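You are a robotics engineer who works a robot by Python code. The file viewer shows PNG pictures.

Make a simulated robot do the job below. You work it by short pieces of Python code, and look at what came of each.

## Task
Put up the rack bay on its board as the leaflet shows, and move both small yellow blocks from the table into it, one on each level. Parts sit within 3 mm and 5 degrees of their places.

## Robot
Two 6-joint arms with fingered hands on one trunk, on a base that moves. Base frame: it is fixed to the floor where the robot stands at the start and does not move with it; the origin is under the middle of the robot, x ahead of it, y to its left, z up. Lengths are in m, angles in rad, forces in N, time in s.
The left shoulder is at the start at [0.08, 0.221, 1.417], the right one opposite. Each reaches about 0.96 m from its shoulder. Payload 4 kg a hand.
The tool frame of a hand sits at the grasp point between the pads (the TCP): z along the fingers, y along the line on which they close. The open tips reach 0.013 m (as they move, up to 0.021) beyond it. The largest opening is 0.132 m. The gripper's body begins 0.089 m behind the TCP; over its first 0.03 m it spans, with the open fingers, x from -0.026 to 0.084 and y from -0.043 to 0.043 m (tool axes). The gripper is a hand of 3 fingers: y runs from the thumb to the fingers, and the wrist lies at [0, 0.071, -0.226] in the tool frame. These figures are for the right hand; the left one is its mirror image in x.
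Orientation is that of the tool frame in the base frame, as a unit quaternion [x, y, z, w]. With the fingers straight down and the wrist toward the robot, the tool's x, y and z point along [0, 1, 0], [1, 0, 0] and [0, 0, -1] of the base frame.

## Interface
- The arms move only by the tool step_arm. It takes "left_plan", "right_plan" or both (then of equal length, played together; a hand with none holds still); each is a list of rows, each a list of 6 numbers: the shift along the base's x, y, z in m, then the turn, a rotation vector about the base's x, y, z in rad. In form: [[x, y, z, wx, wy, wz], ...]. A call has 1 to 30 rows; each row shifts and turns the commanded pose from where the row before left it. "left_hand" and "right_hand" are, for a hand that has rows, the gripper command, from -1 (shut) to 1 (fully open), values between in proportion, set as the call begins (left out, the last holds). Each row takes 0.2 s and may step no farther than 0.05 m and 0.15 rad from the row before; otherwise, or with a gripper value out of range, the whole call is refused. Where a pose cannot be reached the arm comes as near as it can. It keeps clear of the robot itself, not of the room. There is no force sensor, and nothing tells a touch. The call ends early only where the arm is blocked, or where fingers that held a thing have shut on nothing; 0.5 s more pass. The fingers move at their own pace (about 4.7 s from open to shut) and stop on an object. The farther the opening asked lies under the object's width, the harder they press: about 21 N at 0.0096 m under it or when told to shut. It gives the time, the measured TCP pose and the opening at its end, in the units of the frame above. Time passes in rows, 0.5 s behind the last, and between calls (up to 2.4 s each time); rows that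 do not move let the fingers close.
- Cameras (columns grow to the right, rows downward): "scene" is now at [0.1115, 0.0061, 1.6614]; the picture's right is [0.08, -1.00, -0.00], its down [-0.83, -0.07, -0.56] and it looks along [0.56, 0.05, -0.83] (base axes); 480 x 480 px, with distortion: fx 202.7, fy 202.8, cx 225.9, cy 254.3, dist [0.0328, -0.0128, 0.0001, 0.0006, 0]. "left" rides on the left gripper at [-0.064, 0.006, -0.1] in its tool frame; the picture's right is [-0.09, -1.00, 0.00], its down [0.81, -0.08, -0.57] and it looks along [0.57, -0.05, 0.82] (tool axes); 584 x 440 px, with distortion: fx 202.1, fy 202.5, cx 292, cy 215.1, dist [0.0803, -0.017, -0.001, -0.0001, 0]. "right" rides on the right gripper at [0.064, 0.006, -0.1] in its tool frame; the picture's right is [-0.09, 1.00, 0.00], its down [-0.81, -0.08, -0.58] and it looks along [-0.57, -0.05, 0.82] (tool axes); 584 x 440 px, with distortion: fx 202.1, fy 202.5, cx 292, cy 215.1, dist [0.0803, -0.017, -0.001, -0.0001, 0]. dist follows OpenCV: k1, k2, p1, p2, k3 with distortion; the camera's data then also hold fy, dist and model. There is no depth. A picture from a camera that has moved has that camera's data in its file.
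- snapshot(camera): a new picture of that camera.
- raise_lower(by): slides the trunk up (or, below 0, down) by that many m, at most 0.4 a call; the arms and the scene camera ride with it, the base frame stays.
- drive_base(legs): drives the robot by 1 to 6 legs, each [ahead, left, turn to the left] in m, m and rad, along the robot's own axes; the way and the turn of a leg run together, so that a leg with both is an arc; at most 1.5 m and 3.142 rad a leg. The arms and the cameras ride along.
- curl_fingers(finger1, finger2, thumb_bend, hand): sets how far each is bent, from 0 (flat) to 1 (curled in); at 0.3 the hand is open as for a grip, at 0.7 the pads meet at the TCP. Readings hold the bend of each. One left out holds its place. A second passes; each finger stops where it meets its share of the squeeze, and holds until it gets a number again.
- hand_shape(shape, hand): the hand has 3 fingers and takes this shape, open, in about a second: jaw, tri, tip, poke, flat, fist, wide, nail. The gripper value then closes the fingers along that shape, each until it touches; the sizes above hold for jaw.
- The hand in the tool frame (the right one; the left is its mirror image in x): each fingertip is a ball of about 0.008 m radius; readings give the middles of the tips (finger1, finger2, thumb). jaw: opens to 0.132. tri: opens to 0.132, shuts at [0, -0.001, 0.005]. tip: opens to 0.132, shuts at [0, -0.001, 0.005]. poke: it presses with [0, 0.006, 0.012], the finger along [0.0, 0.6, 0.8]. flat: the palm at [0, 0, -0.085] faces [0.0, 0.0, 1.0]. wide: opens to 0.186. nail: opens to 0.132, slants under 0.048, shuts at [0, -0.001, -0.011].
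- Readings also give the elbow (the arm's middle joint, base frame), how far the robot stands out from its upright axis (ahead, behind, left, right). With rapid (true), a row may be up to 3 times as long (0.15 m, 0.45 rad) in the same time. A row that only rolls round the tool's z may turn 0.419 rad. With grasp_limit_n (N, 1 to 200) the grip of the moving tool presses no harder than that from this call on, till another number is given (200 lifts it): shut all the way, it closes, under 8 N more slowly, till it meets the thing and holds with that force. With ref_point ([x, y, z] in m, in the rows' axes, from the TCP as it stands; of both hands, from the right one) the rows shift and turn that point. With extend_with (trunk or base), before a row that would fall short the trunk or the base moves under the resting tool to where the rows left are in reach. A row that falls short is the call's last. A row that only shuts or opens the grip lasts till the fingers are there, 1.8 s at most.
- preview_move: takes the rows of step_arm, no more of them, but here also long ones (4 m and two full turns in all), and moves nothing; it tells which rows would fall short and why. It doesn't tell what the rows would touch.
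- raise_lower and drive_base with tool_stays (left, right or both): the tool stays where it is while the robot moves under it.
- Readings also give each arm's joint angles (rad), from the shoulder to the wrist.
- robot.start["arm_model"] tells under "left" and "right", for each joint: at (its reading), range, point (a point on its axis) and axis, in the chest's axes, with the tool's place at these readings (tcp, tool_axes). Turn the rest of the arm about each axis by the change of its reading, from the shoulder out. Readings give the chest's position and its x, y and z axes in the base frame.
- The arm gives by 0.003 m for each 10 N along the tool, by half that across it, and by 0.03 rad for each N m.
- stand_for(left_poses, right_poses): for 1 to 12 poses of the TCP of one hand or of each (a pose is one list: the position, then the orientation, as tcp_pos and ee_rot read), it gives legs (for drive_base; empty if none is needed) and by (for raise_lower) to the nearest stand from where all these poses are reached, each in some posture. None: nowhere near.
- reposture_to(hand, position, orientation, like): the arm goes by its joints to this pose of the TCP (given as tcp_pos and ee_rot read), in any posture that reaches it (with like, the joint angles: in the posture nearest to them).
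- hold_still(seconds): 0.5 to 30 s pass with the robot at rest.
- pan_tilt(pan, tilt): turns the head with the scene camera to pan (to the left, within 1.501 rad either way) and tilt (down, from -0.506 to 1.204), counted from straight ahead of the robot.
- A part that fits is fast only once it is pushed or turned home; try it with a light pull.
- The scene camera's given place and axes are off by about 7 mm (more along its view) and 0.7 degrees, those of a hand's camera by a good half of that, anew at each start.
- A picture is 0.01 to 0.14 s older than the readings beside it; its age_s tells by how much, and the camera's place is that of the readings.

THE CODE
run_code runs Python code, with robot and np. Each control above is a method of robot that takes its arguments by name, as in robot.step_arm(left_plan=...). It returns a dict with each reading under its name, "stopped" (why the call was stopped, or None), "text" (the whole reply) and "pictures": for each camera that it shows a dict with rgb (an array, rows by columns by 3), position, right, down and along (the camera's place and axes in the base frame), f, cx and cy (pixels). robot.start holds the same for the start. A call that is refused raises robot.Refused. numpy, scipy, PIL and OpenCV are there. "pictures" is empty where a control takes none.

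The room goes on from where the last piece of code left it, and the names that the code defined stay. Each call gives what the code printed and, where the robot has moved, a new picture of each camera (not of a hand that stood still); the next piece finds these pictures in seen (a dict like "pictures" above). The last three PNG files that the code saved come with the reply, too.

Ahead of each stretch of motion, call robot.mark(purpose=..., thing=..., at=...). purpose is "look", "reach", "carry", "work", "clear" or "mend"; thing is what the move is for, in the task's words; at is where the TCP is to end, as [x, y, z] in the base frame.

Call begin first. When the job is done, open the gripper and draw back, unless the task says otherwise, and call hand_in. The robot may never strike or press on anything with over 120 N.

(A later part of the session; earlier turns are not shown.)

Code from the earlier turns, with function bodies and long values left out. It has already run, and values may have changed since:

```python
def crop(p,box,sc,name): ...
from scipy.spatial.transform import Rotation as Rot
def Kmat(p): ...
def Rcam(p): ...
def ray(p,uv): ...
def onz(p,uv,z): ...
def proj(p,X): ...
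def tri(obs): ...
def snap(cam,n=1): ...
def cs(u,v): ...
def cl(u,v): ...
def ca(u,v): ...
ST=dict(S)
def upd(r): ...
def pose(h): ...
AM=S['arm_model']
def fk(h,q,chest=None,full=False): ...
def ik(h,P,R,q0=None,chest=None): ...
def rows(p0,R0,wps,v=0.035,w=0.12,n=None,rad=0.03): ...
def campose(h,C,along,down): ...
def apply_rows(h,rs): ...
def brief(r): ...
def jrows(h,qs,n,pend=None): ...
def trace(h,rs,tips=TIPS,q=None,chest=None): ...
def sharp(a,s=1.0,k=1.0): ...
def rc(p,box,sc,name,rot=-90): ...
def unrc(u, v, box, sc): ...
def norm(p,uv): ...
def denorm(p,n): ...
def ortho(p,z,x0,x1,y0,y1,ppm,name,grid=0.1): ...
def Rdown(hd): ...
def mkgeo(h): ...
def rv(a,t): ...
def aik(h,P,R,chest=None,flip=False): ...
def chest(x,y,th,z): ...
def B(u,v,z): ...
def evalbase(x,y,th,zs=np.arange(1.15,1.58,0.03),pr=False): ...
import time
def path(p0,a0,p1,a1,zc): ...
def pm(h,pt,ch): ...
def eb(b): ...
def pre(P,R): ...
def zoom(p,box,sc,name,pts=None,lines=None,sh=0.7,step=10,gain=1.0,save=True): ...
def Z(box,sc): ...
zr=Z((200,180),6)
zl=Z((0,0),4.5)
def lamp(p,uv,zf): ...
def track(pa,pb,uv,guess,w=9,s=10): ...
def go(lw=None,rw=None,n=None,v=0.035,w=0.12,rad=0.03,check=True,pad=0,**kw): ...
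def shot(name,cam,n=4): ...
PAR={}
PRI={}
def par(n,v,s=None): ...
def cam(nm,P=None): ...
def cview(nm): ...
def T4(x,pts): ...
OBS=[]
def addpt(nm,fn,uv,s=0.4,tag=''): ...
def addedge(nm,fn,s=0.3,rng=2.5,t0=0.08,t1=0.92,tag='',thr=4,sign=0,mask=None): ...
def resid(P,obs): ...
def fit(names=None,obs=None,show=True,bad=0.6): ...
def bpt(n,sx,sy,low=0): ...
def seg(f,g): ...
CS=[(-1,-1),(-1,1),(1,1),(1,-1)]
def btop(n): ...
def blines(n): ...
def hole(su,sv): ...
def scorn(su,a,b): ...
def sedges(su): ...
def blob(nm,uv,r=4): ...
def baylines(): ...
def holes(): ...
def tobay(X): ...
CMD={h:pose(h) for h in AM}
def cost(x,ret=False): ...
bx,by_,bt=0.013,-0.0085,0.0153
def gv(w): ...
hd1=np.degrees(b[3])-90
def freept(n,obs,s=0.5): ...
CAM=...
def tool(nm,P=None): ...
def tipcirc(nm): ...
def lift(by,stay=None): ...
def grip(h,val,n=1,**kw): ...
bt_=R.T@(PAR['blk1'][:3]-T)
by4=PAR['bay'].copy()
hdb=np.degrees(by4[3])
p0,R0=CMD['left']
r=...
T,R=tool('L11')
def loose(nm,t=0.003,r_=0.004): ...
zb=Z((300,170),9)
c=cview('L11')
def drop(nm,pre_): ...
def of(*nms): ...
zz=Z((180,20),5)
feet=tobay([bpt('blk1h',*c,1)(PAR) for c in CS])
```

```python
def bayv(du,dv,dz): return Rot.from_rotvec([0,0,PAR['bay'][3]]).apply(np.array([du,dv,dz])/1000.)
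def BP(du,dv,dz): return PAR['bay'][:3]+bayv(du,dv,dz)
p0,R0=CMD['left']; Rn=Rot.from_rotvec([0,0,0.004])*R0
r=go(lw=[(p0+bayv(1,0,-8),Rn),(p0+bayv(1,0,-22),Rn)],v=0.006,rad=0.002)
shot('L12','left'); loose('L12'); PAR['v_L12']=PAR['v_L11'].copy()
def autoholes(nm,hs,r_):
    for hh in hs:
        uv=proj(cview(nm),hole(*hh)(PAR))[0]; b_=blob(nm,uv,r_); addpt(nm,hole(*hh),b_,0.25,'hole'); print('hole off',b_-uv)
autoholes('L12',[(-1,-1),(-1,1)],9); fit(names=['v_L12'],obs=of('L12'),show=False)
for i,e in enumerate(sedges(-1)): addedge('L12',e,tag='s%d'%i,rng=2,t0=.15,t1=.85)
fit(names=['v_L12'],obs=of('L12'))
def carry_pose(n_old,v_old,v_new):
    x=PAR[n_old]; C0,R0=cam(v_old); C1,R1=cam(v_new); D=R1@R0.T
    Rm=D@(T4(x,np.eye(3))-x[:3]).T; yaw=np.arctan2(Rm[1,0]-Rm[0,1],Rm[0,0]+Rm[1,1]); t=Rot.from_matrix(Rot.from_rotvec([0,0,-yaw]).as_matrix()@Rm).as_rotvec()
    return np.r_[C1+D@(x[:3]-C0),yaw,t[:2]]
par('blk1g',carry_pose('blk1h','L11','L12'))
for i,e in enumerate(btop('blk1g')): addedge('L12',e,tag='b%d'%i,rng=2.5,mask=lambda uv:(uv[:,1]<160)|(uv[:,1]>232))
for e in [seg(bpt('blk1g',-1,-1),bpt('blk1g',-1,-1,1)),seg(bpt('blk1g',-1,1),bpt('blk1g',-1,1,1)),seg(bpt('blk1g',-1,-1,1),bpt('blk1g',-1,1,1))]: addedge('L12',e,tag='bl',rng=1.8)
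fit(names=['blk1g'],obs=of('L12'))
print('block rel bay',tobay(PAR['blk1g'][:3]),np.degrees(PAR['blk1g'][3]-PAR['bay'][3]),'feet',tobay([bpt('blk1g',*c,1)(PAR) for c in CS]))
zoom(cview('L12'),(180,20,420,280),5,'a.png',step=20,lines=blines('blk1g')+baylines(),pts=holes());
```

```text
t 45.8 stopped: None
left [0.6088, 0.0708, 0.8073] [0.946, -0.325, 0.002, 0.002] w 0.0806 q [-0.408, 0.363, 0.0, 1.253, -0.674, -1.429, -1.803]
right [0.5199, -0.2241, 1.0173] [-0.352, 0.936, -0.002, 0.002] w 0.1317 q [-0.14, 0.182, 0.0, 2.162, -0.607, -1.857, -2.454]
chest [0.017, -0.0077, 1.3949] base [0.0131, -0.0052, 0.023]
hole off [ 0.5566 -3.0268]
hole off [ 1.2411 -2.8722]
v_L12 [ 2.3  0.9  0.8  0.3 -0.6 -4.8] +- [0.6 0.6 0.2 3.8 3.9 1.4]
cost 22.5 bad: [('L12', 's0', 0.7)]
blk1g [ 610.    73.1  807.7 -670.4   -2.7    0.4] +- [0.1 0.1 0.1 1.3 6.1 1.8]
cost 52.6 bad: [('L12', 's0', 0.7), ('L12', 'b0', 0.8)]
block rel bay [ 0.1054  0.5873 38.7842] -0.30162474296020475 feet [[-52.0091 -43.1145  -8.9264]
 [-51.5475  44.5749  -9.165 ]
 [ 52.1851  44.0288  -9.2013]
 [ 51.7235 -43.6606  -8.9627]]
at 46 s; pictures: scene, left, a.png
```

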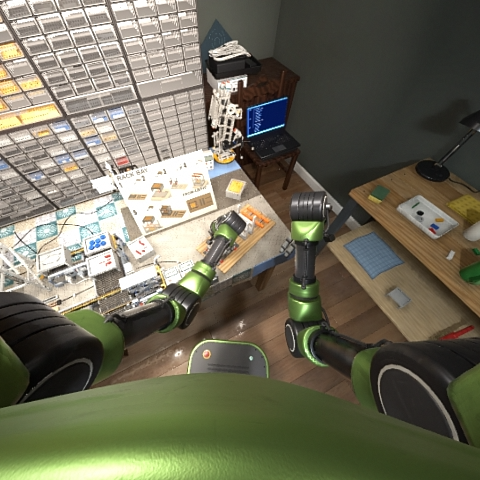

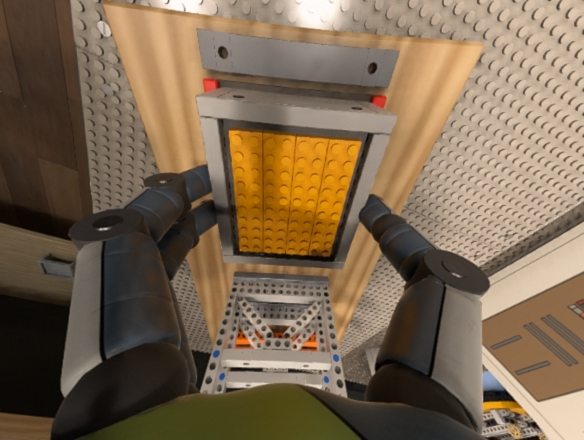

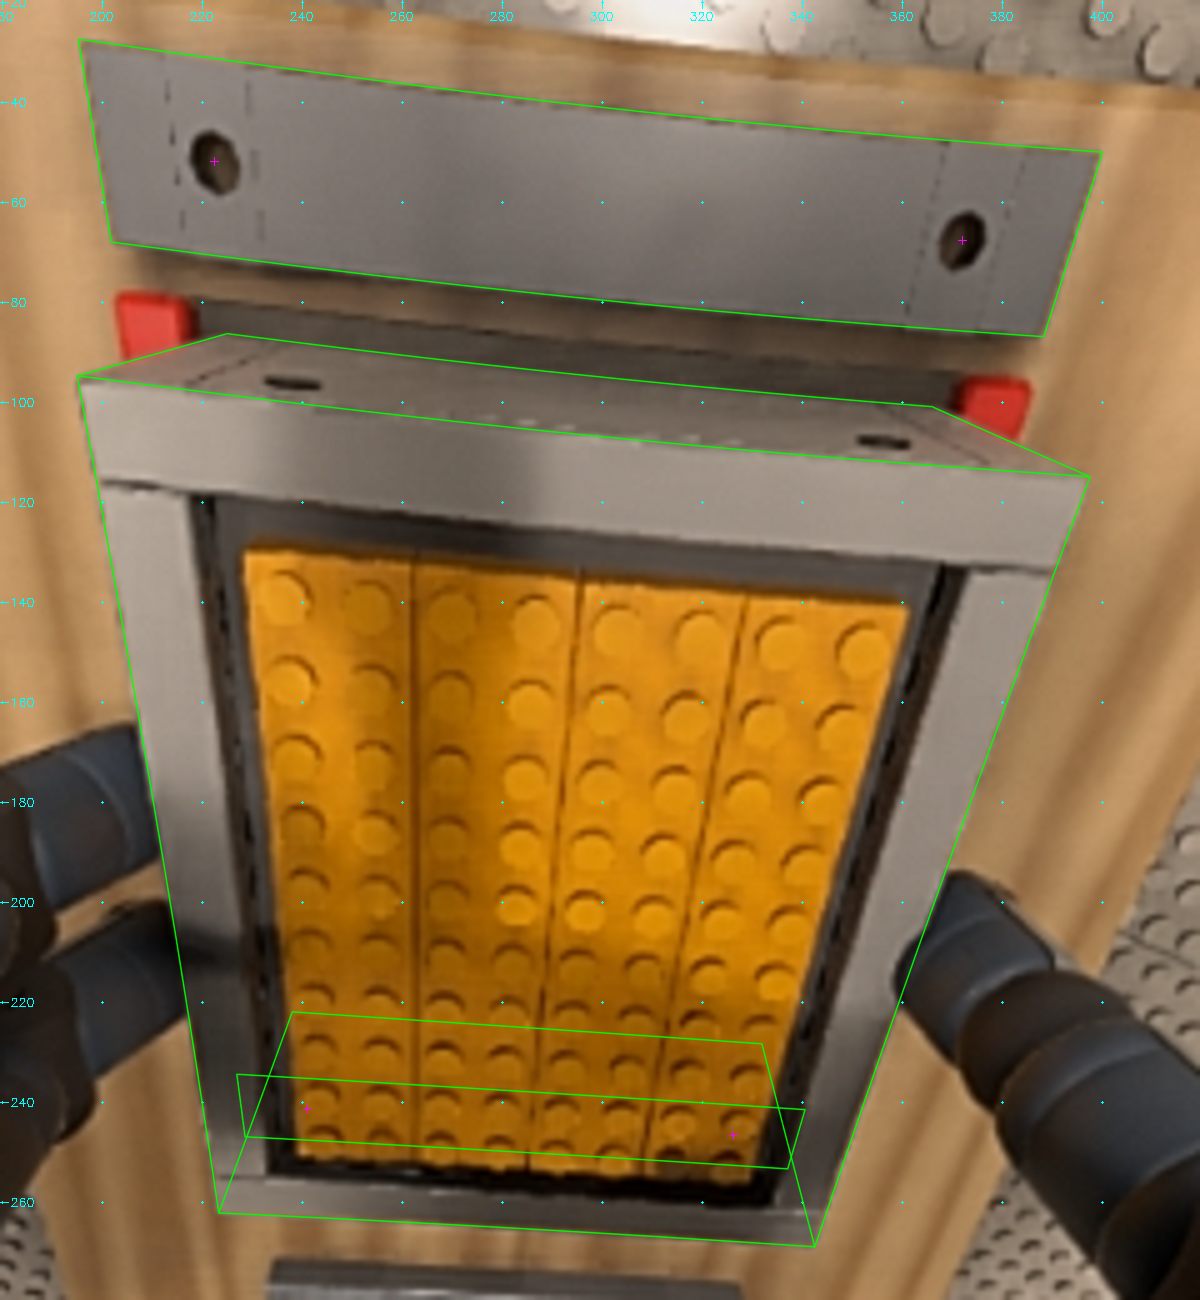

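```python
GX,GY,GT=0.325,-0.15,0.22
def along_drive(u):
    th=(GT-bt); Vm=lambda t:np.array([[np.sin(t),-(1-np.cos(t))],[1-np.cos(t),np.sin(t)]])/th
    leg=np.linalg.solve(Vm(th),[GX-bx,GY-by_]); xy=Vm(th*u)@leg+[bx,by_]; return xy[0],xy[1],bt+th*u
CH=[chest(*along_drive(u),1.32) for u in (0,.33,.66,1)]+[chest(bx,by_,bt,1.395),chest(GX,GY,GT,1.45),chest(GX,GY,GT,1.55)]
tgs=np.array([BP(-68,45,5),BP(68,45,5),BP(-68,-45,5),BP(-68,24,85),BP(68,24,85),BP(68,-24,85),BP(-68,-24,85)])
HP=np.array([[0,0.082,0.01],[0,-0.084,0.01],[0,0.08,-0.05],[0,-0.08,-0.05],[-0.085,0,-0.1],[0,0,-0.14],[0,0.071,-0.226]])
def park_eval(P,Rm):
    C=P+Rm@CAM['left'][0]; c=(tgs-C)@(Rm@CAM['left'][1])
    if (c[:,2]<0.05).any(): return None
    uv=c[:,:2]/c[:,2:]*205+[292,215]
    vis=((uv[:,1]>15)&(uv[:,1]<150)&(abs(uv[:,0]-292)<270))|((uv[:,1]>15)&(uv[:,1]<370)&(uv[:,0]>195)&(uv[:,0]<380))
    if not vis.all(): return None
    H=P+HP@Rm.T; hb=tobay(H)
    if H[:,2].min()<0.80 or ((H[:,0]<0.54)&(H[:,2]<0.885)).any() or ((H[:,0]<0.48)&(H[:,1]>0.24)&(H[:,2]<0.97)).any(): return None
    if (hb[:5,1]<100).any() or hb[5,1]<130 or hb[6,1]<185 or H[6,2]<1.0: return None
    if ((H[:,0]-0.66)*0.857+(H[:,1]-0.48)*0.515-(np.minimum(H[:,2],1.03)-0.75)*0.48>-0.05).any(): return None
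    qs=[aik('left',P,Rm,ch) for ch in CH]; mg=min(q[1] for q in qs)
    if mg<0.05 or min(q[0][3] for q in qs)<0.3 or np.abs(np.diff([q[0] for q in qs[:4]],axis=0)).max()>1.2: return None
    d=C-BP(0,45,0); return np.linalg.norm(d),np.degrees(np.arcsin(d[2]/np.linalg.norm(d))),mg,qs[4][0]
rng=np.random.default_rng(0); F=[]; qn=np.array(ST['left_joint angles']); t0=time.time()
Rs=Rot.random(250000,random_state=1).as_matrix(); Rs=Rs[Rs[:,2,2]<0.1]
for Rm in Rs:
    P=rng.uniform([0.5,0.15,0.82],[0.8,0.38,1.02]); e=park_eval(P,Rm)
    if e: F.append((e[0]+0.002*e[1]+0.04*np.abs(e[3]-qn).max(),P,Rm,e))
F.sort(key=lambda a:a[0]); print(len(F),time.time()-t0,qn)
for f in F[:8]: print(round(f[0],3),f[1],'z',f[2][:,2],'y',f[2][:,1],np.round(f[3][:3],2),np.round(f[3][3],2))
```

```text
179 5.747859716415405 [-0.408  0.363  0.     1.253 -0.674 -1.429 -1.803]
0.476 [0.6822 0.1838 0.8484] z [-0.2109 -0.4711 -0.8565] y [-0.9124  0.4093 -0.0004] [ 0.23 34.14  0.15] [ 0.17  0.62  0.    0.86  0.84 -1.2   2.53]
0.48 [0.6422 0.2188 0.8425] z [-0.0604 -0.55   -0.833 ] y [-0.9391  0.314  -0.1392] [ 0.25 29.02  0.14] [ 0.28  0.4   0.    1.15  0.95 -1.2   2.5 ]
0.489 [0.6741 0.1911 0.8682] z [ 0.0809 -0.495  -0.8651] y [-0.7436  0.5479 -0.3831] [ 0.25 40.38  0.13] [ 0.23  0.41  0.    1.17  1.1  -1.22  2.12]
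0.496 [0.6781 0.1975 0.8631] z [ 0.1209 -0.3274 -0.9371] y [-0.6634  0.6756 -0.3217] [ 0.25 44.    0.13] [ 0.19  0.4   0.    1.24  0.96 -1.23  2.03]
0.5 [0.6412 0.2223 0.8601] z [-0.0395 -0.5314 -0.8462] y [-0.9268  0.336  -0.1677] [ 0.26 32.77  0.11] [ 0.28  0.38  0.    1.24  0.94 -1.23  2.5 ]
0.509 [0.7383 0.2071 0.864 ] z [ 0.0679 -0.2686 -0.9609] y [-0.5266  0.8084 -0.2632] [ 0.29 39.95  0.09] [ 0.17  0.69  0.    0.78  0.97 -1.26  1.78]
0.511 [0.6953 0.2511 0.8733] z [ 0.4304 -0.4864 -0.7603] y [-0.6735  0.3877 -0.6293] [ 0.3  33.71  0.28] [ 0.35  0.31  0.    1.22  1.38 -1.05  1.8 ]
0.514 [0.6904 0.2769 0.8263] z [ 0.0377 -0.4398 -0.8973] y [-0.9465  0.2723 -0.1733] [ 0.3  23.38  0.28] [ 0.32  0.52  0.    0.95  0.92 -1.06  2.35]
at 46 s; pictures: none, as the robot has not moved
```

```python
Pw=np.array([0.63,0.085,0.87]); Rw=CMD['left'][1]
print([ (round(aik('left',Pw,Rw,ch)[1],2),round(aik('left',Pw,Rw,ch)[2],2)) for ch in CH])
p0,R0=CMD['left']
go(lw=[(p0+bayv(0,-0.3,-1.2),R0)],check=False)
robot.mark(purpose='clear',thing='small yellow block (lower level)',at=Pw.tolist())
grip('left',gv(0.11))
p0,R0=CMD['left']
go(lw=[(p0+[0,0,0.03],R0),(Pw,Rw)],v=0.02,rad=0.012)
shot('L13','left'); loose('L13'); PAR['v_L13']=PAR['v_L12'].copy()
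autoholes('L13',[(-1,-1),(-1,1)],7); fit(names=['v_L13'],obs=of('L13'),show=False)
for i,e in enumerate(sedges(-1)): addedge('L13',e,tag='s%d'%i,rng=2,t0=.15,t1=.85)
fit(names=['v_L13'],obs=of('L13'))
par('blkA',np.r_[BP(0,0.3,37.6),PAR['blk1g'][3]])
for i,e in enumerate(btop('blkA')): addedge('L13',e,tag='b%d'%i,rng=2.5)
fit(names=['v_L13','blkA'],obs=of('L13'))
print('block rel bay',tobay(PAR['blkA'][:3]),np.degrees(PAR['blkA'][3]-PAR['bay'][3]))
zoom(cview('L13'),(170,0,420,330),4,'a.png',step=20,lines=blines('blkA')+baylines(),pts=holes());
```

```text
[(np.float64(0.32), np.float64(1.0)), (np.float64(0.25), np.float64(0.96)), (np.float64(0.23), np.float64(0.94)), (np.float64(0.15), np.float64(0.95)), (np.float64(0.48), np.float64(1.07)), (np.float64(0.48), np.float64(1.09)), (np.float64(0.79), np.float64(1.19))]
t 46.1 stopped: None
left [0.6086, 0.0706, 0.8071] [0.946, -0.325, 0.002, 0.002] w 0.0806 q [-0.408, 0.361, 0.0, 1.253, -0.672, -1.429, -1.801]
right [0.5199, -0.2241, 1.0172] [-0.352, 0.936, -0.002, 0.002] w 0.1317 q [-0.14, 0.183, 0.0, 2.161, -0.607, -1.857, -2.454]
chest [0.0168, -0.0078, 1.3949] base [0.0131, -0.0052, 0.023]
t 47.3 stopped: None
left [0.6086, 0.0692, 0.8042] [0.946, -0.325, 0.001, 0.001] w 0.1087 q [-0.412, 0.361, 0.0, 1.248, -0.675, -1.426, -1.796]
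right [0.52, -0.2241, 1.0173] [-0.352, 0.936, -0.002, 0.002] w 0.1317 q [-0.14, 0.183, 0.0, 2.162, -0.607, -1.857, -2.454]
chest [0.0171, -0.0078, 1.3948] base [0.0131, -0.0052, 0.023]
[[-0.0118, 0.0633, 0.005], [0.0124, 0.0631, 0.0049], [-0.0001, -0.0643, 0.0041]] [0.37, 0.37, 0.37]
t 49.0 stopped: None
left [0.6274, 0.084, 0.8713] [0.946, -0.325, 0.002, 0.002] w 0.1087 q [-0.375, 0.401, 0.0, 1.384, -0.658, -1.543, -1.934]
right [0.52, -0.2241, 1.0172] [-0.352, 0.936, -0.002, 0.002] w 0.1317 q [-0.14, 0.182, 0.0, 2.162, -0.607, -1.857, -2.454]
chest [0.0172, -0.0078, 1.3948] base [0.0131, -0.0052, 0.023]
hole off [0.3478 1.7129]
hole off [0.7254 1.4678]
v_L13 [ 1.3  1.  -0.4  0.2 -0.2 -4.3] +- [0.8 0.8 0.4 3.8 3.8 1.9]
cost 27.7 bad: [('L13', 's1', 0.8)]
v_L13 [ 1.6  1.  -0.5  0.3  1.2 -4.2] +- [0.7 0.8 0.4 3.6 3.4 1.9]
blkA [ 609.4   72.4  807.2 -666.7] +- [0.2 0.2 0.5 3.3]
cost 33.2 bad: [('L13', 's1', 0.8)]
block rel bay [ 0.013  -0.2764 38.3354] -0.08988237802177189
at 49 s; pictures: scene, left, a.png
```

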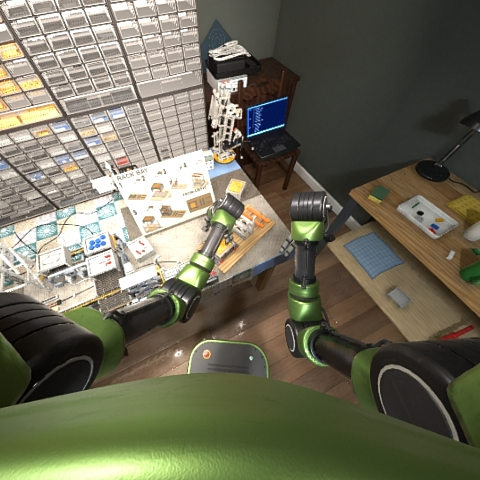

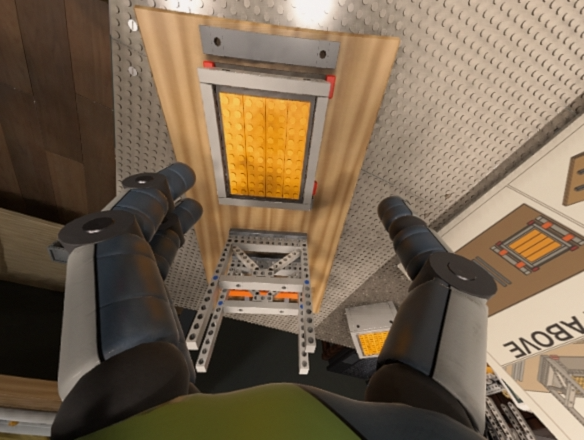

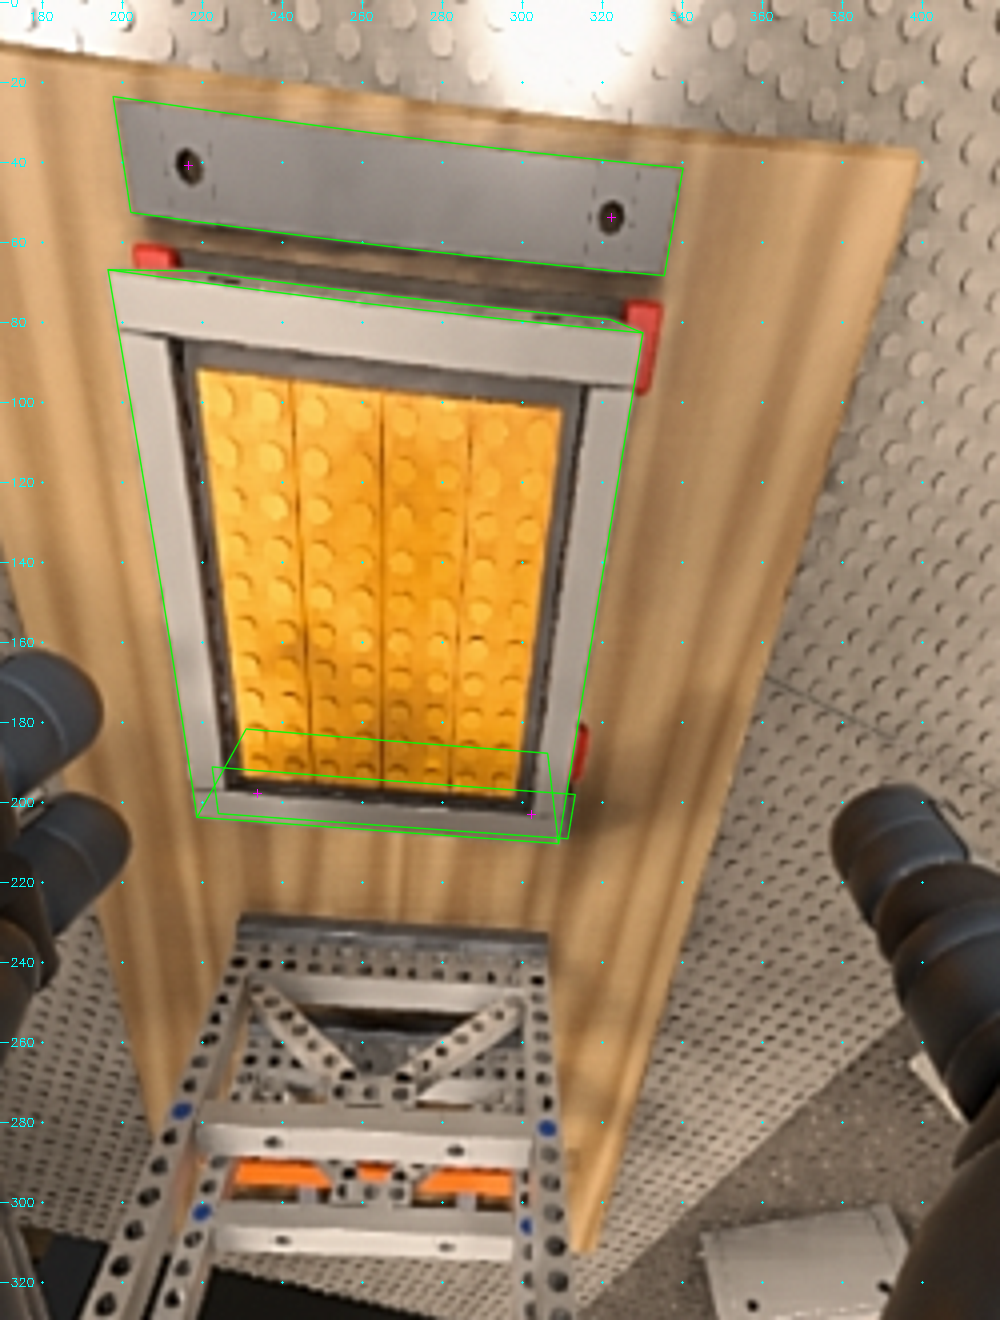

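```python
robot.mark(purpose='reach',thing='side frame (first)',at=[0.712,-0.007,0.85])
r=lift(-0.08,'left')
if not r['stopped']:
    th=GT-bt; Vm=np.array([[np.sin(th),-(1-np.cos(th))],[1-np.cos(th),np.sin(th)]])/th
    leg=np.linalg.solve(Vm,Rot.from_rotvec([0,0,-bt]).apply([GX-bx,GY-by_,0])[:2]); print(leg)
    r=upd(robot.drive_base(legs=[[float(leg[0]),float(leg[1]),float(th)]],tool_stays='left')); print(r['text'])
CMD={h:pose(h) for h in AM}
shot('L14','left'); shot('R14','right');
```

```text
t 50.8 stopped: None
left [0.6275, 0.084, 0.8714] [0.946, -0.325, 0.002, 0.002] w 0.1087 q [-0.375, 0.447, 0.0, 1.55, -0.665, -1.709, -2.063]
right [0.5208, -0.224, 0.9382] [-0.352, 0.936, -0.002, 0.002] w 0.1317 q [-0.141, 0.183, 0.0, 2.161, -0.607, -1.857, -2.454]
chest [0.0172, -0.0074, 1.3143] base [0.0131, -0.0052, 0.023]
[ 0.2937 -0.1775]
time_s: 58.0
left_tcp_pos: [0.6188, 0.0831, 0.8731]
left_ee_rot: [0.946, -0.324, 0.003, 0.001]
left_gripper_width: 0.1087
left_shape: jaw
left_bend: [0.37, 0.37, 0.37]
left_fingertips: [[-0.0118, 0.0633, 0.005], [0.0124, 0.0631, 0.0049], [-0.0001, -0.0643, 0.0041]]
left_joint angles: [-0.457, -0.302, 0.0, 2.443, -0.639, -1.759, -2.238]
left_elbow: [0.2737, 0.1014, 0.9453]
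right_tcp_pos: [0.8582, -0.2586, 0.9382]
right_ee_rot: [-0.445, 0.895, -0.002, 0.002]
right_gripper_width: 0.1317
right_shape: jaw
right_bend: [0.3, 0.3, 0.3]
right_fingertips: [[0.0115, 0.0737, 0.0048], [-0.0123, 0.0737, 0.0044], [-0.0001, -0.0747, 0.004]]
right_joint angles: [-0.14, 0.183, 0.0, 2.155, -0.606, -1.854, -2.452]
right_elbow: [0.5411, -0.3121, 0.9533]
trunk travel left (down, up): [-0.568, 0.272]
robot x, y, heading: [0.3158, -0.1493, 0.224]
stands out: [0.566, 0.29, 0.328, 0.302]
chest position: [0.3204, -0.1498, 1.3147]
chest axes: [[0.9761, 0.2175, -0.0021], [-0.2175, 0.9761, 0.0001], [0.0021, 0.0003, 1.0]]
head pan, tilt: [0.08, 1.079]
at 58 s; pictures: scene, right, left
```

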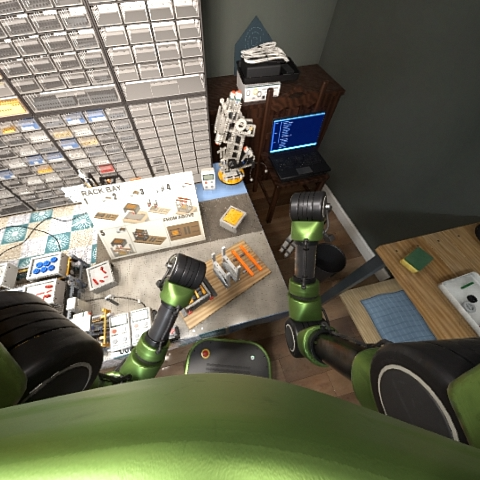

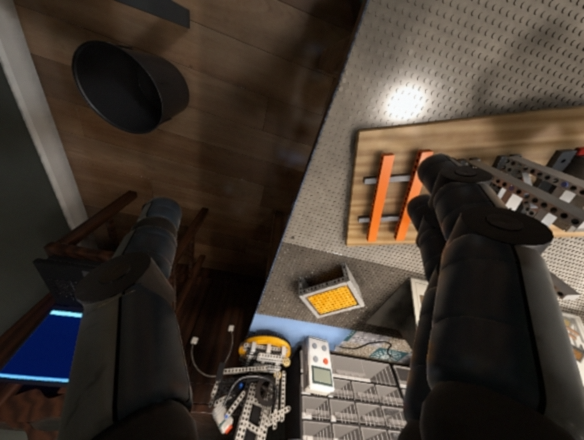

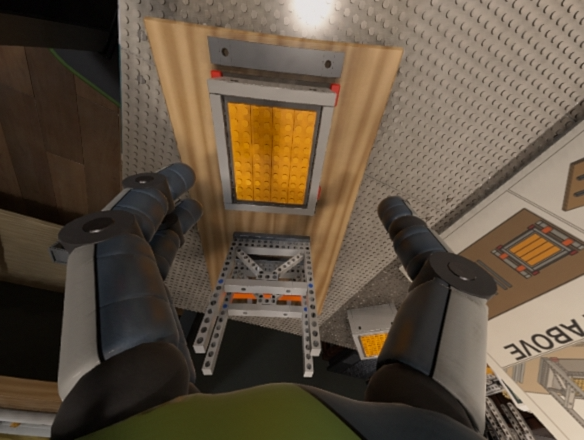

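```python
SC8=snap('scene',6)
r=lift(0.205,'both'); print(r['text'])
shot('L15','left',6); shot('R15','right',6)
zoom(cview('L13'),(175,215,335,385),7,'a.png')
zoom(cview('R15'),(280,90,584,330),4.5,'b.png',step=20,gain=1.5,lines=baylines())
zoom(cview('L15'),(170,0,420,390),3.4,'c.png',step=20,lines=blines('blkA')+baylines(),pts=holes());
```

```text
t 61.4 stopped: None
left [0.6192, 0.0831, 0.8715] [0.946, -0.324, 0.002, 0.0] w 0.1087 q [-0.457, -0.386, 0.0, 1.895, -0.665, -1.253, -1.861]
right [0.8578, -0.2589, 0.9379] [-0.445, 0.895, -0.002, 0.002] w 0.1317 q [-0.14, -0.009, 0.0, 1.747, -0.595, -1.354, -2.119]
chest [0.3185, -0.1505, 1.5175] base [0.3157, -0.1493, 0.224]
time_s: 61.4
left_tcp_pos: [0.6192, 0.0831, 0.8715]
left_ee_rot: [0.946, -0.324, 0.002, 0.0]
left_gripper_width: 0.1087
left_shape: jaw
left_bend: [0.37, 0.37, 0.37]
left_fingertips: [[-0.0118, 0.0633, 0.005], [0.0124, 0.0631, 0.0049], [-0.0001, -0.0643, 0.0041]]
left_joint angles: [-0.457, -0.386, 0.0, 1.895, -0.665, -1.253, -1.861]
left_elbow: [0.2431, 0.1051, 1.157]
right_tcp_pos: [0.8578, -0.2589, 0.9379]
right_ee_rot: [-0.445, 0.895, -0.002, 0.002]
right_gripper_width: 0.1317
right_shape: jaw
right_bend: [0.3, 0.3, 0.3]
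right_fingertips: [[0.0115, 0.0737, 0.0048], [-0.0123, 0.0737, 0.0044], [-0.0001, -0.0747, 0.004]]
right_joint angles: [-0.14, -0.009, 0.0, 1.747, -0.595, -1.354, -2.119]
right_elbow: [0.4761, -0.3356, 1.1429]
trunk travel left (down, up): [-0.773, 0.067]
robot x, y, heading: [0.3157, -0.1493, 0.224]
stands out: [0.566, 0.29, 0.336, 0.302]
chest position: [0.3185, -0.1505, 1.5175]
chest axes: [[0.9761, 0.2174, -0.0012], [-0.2174, 0.9761, 0.0], [0.0012, 0.0003, 1.0]]
head pan, tilt: [0.08, 1.079]
at 61 s; pictures: scene, a.png, b.png, c.png
```

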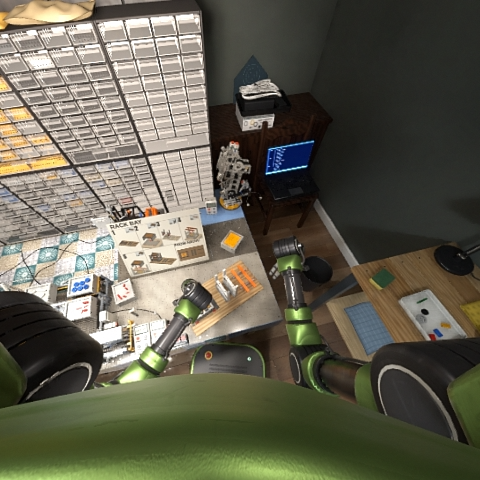

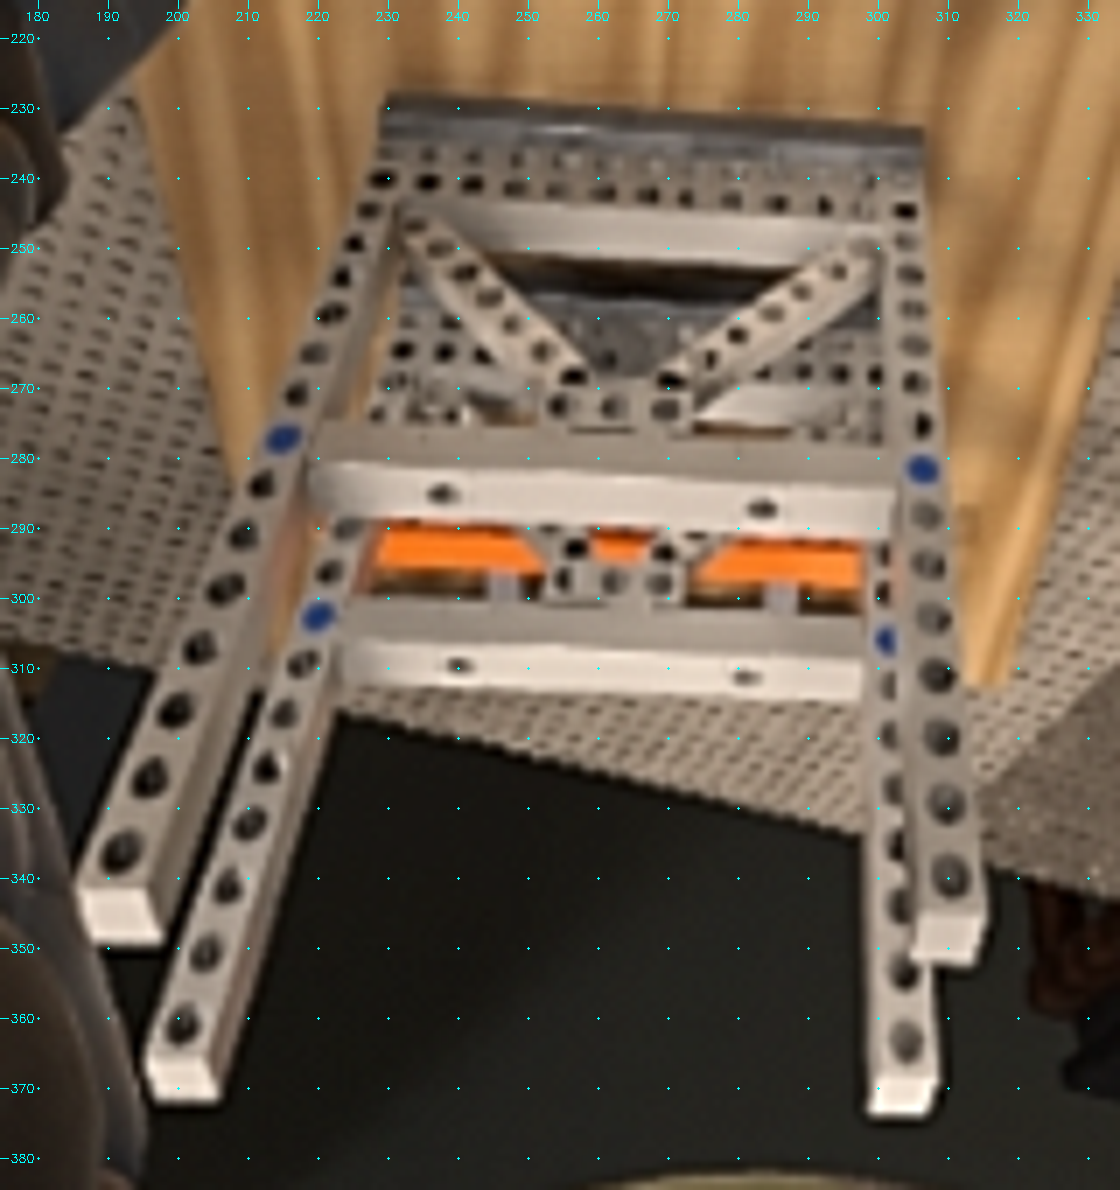

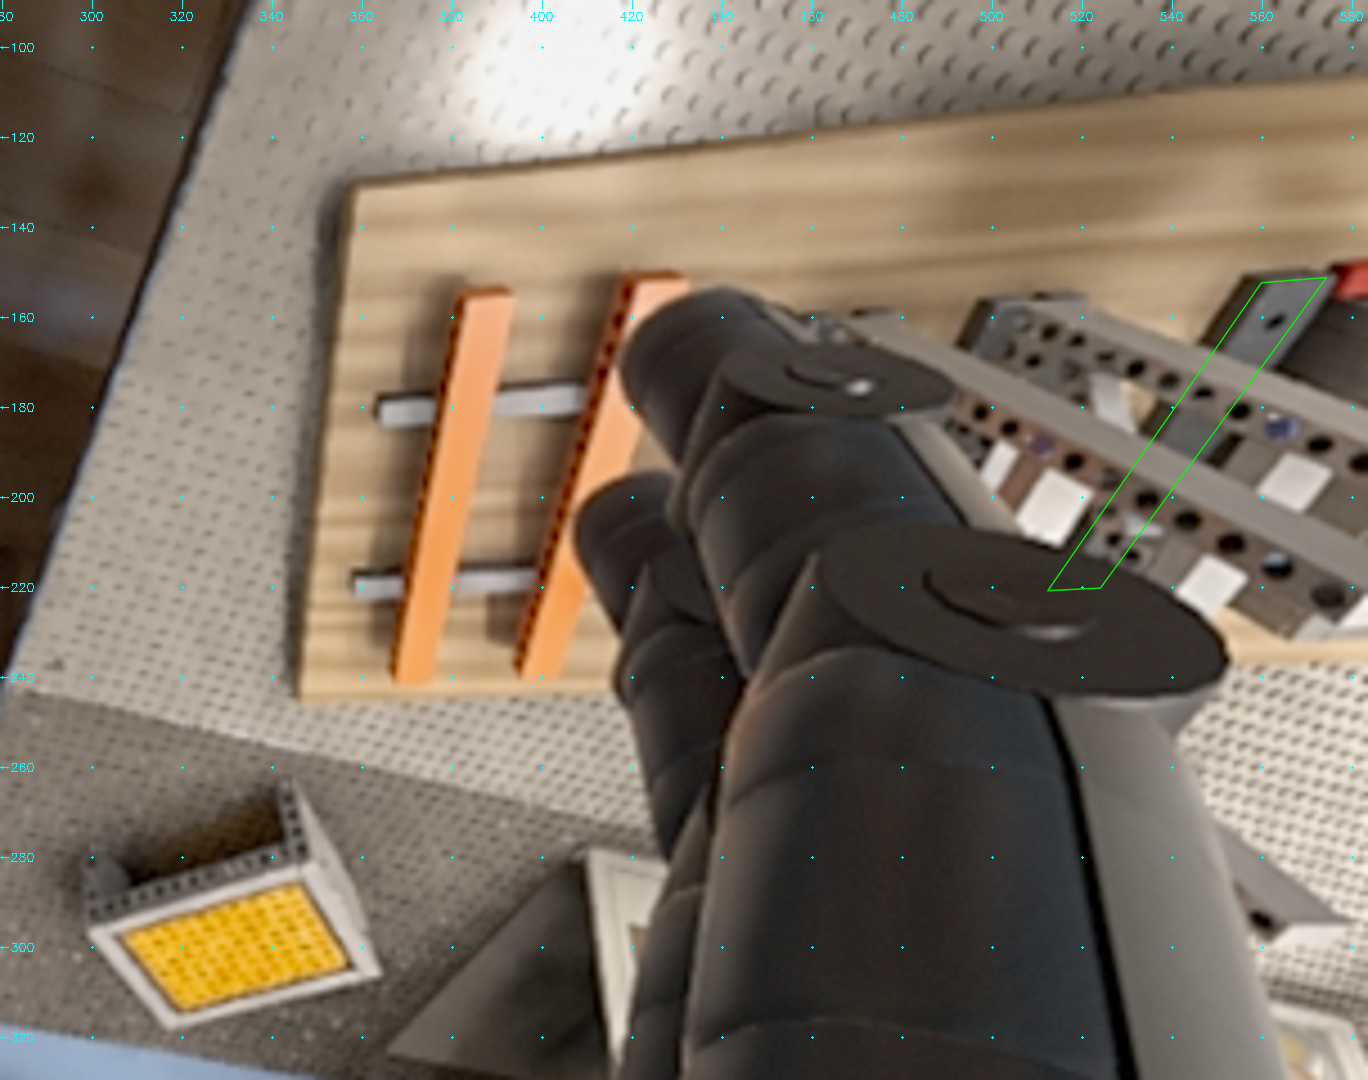

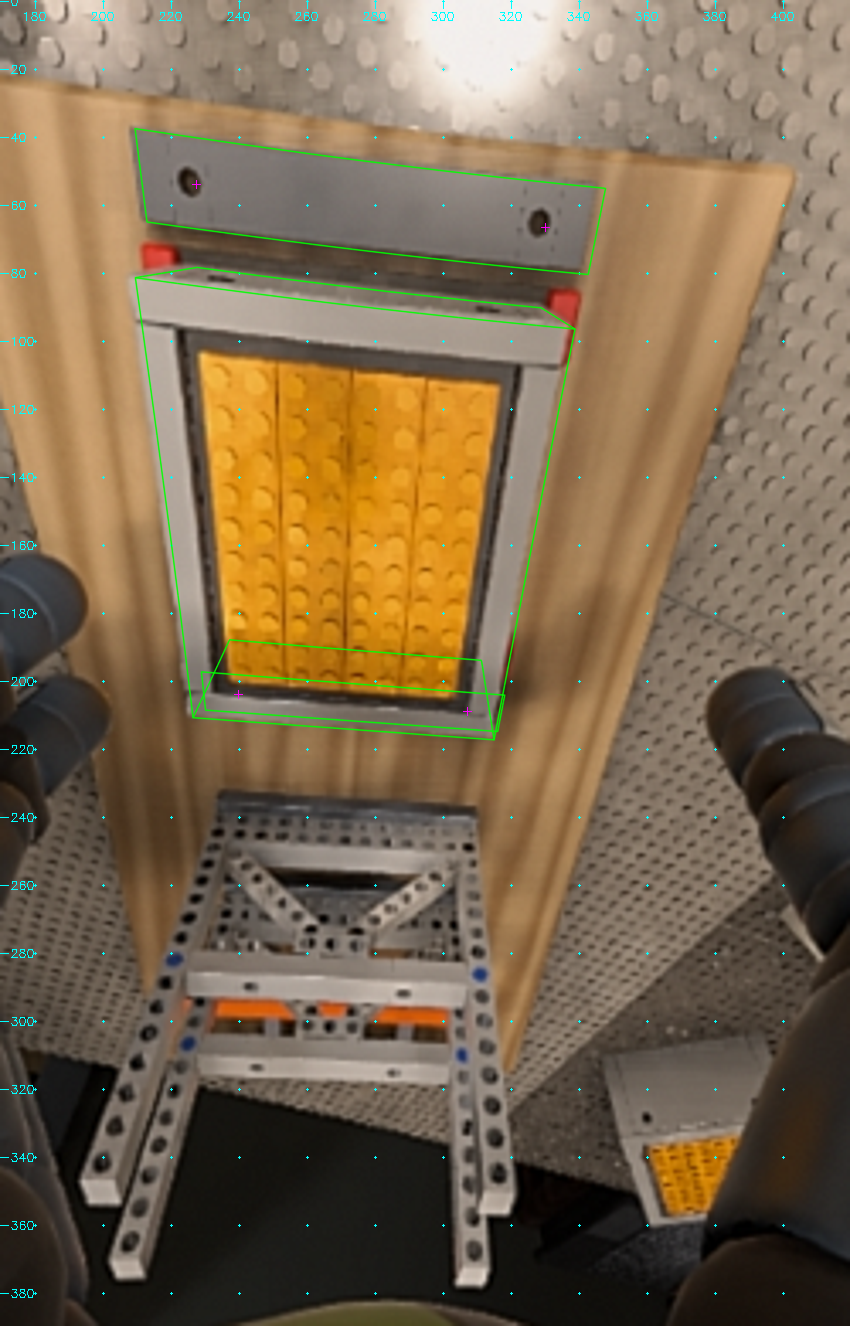

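```python
par('fdim',[0.0078,0.052,0.062,0.072,0.024,-0.004,0.044],0.004) # half thick, half width, post top, bottom depth, hole v, blue z, post inner
par('fr1',np.r_[BP(130,0,72),PAR['bay'][3]]); par('fr2',np.r_[BP(178,0,72),PAR['bay'][3]])
def fp(n,sx,sy,lev):
    def f(P):
        d=P['fdim']; y,z={'top':(d[1],d[2]),'topi':(d[6],d[2]),'bot':(d[1],-d[3]),'rung':(d[6],0),'hole':(d[4],0),'blue':(0.048,d[5]),'pin':(P['sdim'][1],-d[3]),'topc':(0.048,d[2])}[lev]
        return T4(P[n],[[sx*d[0],sy*y,z]])[0]
    return f
def flines(n):
    L=[]
    for sx in (-1,1):
        L+=[seg(fp(n,sx,-1,'rung'),fp(n,sx,1,'rung')),seg(fp(n,sx,-1,'bot'),fp(n,sx,1,'bot'))]
        for sy in (-1,1): L+=[seg(fp(n,sx,sy,'top'),fp(n,sx,sy,'bot')),seg(fp(n,sx,sy,'top'),fp(n,sx,sy,'topi')),seg(fp(n,sx,sy,'topi'),fp(n,sx,sy,'rung'))]
    for sy in (-1,1): L+=[seg(fp(n,-1,sy,l),fp(n,1,sy,l)) for l in ('top','topi','bot')]
    return [e(PAR) for e in L]
def fpts(n): return [fp(n,0,s,'hole')(PAR) for s in (-1,1)]+[fp(n,0,s,'pin')(PAR) for s in (-1,1)]
za=Z((175,215),7)
for n_,lst in {'fr1':[((0,-1,'hole'),(442,494)),((0,1,'hole'),(762,509)),((-1,-1,'blue'),(284,438)),((-1,1,'blue'),(923,469)),((-1,-1,'top'),(77,886)),((-1,-1,'topi'),(147,888)),((1,-1,'top'),(93,941)),((1,-1,'topi'),(163,944)),((-1,1,'top'),(986,911)),((-1,1,'topi'),(916,909)),((1,1,'top'),(977,965)),((1,1,'topi'),(910,962))],
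 'fr2':[((0,-1,'hole'),(459,666)),((0,1,'hole'),(747,677)),((-1,-1,'blue'),(318,616)),((-1,-1,'top'),(146,1055)),((-1,-1,'topi'),(207,1056)),((1,-1,'top'),(158,1100)),((1,-1,'topi'),(222,1101)),((-1,1,'top'),(937,1074)),((-1,1,'topi'),(873,1073)),((1,1,'top'),(930,1114)),((1,1,'topi'),(868,1113))]}.items():
    for k,uv in lst: addpt('L13',fp(n_,*k),za(*uv),0.25 if k[2] in('hole','blue') else 0.5,'f')
zb=Z((190,255),8)
for n_,k,uv in [('fr1',(0,-1,'hole'),(499,638)),('fr1',(0,1,'hole'),(924,655)),('fr1',(-1,-1,'blue'),(285,565)),('fr1',(-1,1,'blue'),(1136,600)),('fr2',(0,-1,'hole'),(506,819)),('fr2',(0,1,'hole'),(882,831)),('fr2',(-1,-1,'blue'),(319,755)),('fr2',(-1,1,'blue'),(1072,780))]: addpt('L11',fp(n_,*k),zb(*uv),0.25,'f')
for n_,k,uv in [('fr1',(0,1,'hole'),(779,781)),('fr2',(0,1,'hole'),(631,821)),('fr2',(0,-1,'hole'),(562,733)),('fr2',(0,-1,'topc'),(520,912)),('fr2',(0,1,'topc'),(680,1080)),('fr1',(0,1,'topc'),(847,1046)),('fr1',(0,-1,'topc'),(709,864))]: addpt('R2',fp(n_,*k),zr(*uv),0.5,'f')
loose('L15'); autoholes('L15',[(-1,-1),(-1,1)],7); fit(names=['v_L15'],obs=of('L15'),show=False)
for i,e in enumerate(sedges(-1)+btop('blkA')): addedge('L15',e,tag='s%d'%i,rng=2,t0=.15,t1=.85)
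for nm in ('L0','L2','L4','L1','R2','R11'): loose(nm,0.0012,0.002)
fit(show=['he_left','he_right','bay','sdim','fdim','fr1','fr2','blkA'])
for n_ in ('fr1','fr2'): print(n_,tobay(PAR[n_][:3]),np.degrees(PAR[n_][3]-PAR['bay'][3]))
zoom(cview('L13'),(175,215,335,385),7,'a.png',lines=flines('fr1'),pts=fpts('fr1')+fpts('fr2'))
zoom(cview('R2'),(200,220,380,375),7,'b.png',lines=flines('fr1')+flines('fr2'),pts=fpts('fr1')+fpts('fr2'))
zoom(cview('L12'),(190,262,360,395),8,'c.png',lines=flines('fr1'));
```

```text
hole off [-2.248  -0.8841]
hole off [-1.8136 -1.4928]
he_left [ 1.6  0.6 -2.6 -0.6 -4.6  9.4] +- [0.7 0.8 1.1 1.6 2.  2.1]
he_right [-0.7  1.   5.2  2.5  3.   2.6] +- [1.5 1.5 1.8 3.  3.3 3.4]
bay [ 609.1   72.1  768.8 -664.7] +- [0.9 0.9 1.3 2.4]
sdim [67.7 40.2  7.7 52.2] +- [0.2 0.1 0.  0.1]
blkA [ 608.7   71.8  807.2 -667.1] +- [0.9 0.9 1.3 3.3]
fdim [ 6.5 51.8 55.9 72.  24.1 -4.  43.7] +- [0.2 0.2 0.2 4.  0.1 0.2 0.2]
fr1 [ 711.5   -8.2  841.2 -667.2] +- [1.1 0.9 1.2 5.1]
fr2 [ 747.6  -36.5  841.1 -666. ] +- [1.2 1.  1.3 6.4]
cost 353.1 bad: [('L2', 'b', 0.6), ('L2', 'b', 0.6), ('L0', 'foot', 1.1), ('L0', 'foot', 0.7), ('L0', 's-1_0', 0.6), ('L11', 'bc', 0.7), ('L11', 'bc', 0.6), ('L11', 'bc', 1.4), ('L11', 'bc', 0.7), ('L11', 'b2', 0.6), ('L12', 's0', 0.6), ('L12', 'b0', 0.8), ('L13', 's1', 0.8)]
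fr1 [130.1251  -0.0307  72.4069] -0.1414301404988053
fr2 [176.0476  -0.0536  72.336 ] -0.0750721326130431
at 61 s; pictures: a.png, b.png, c.png
```

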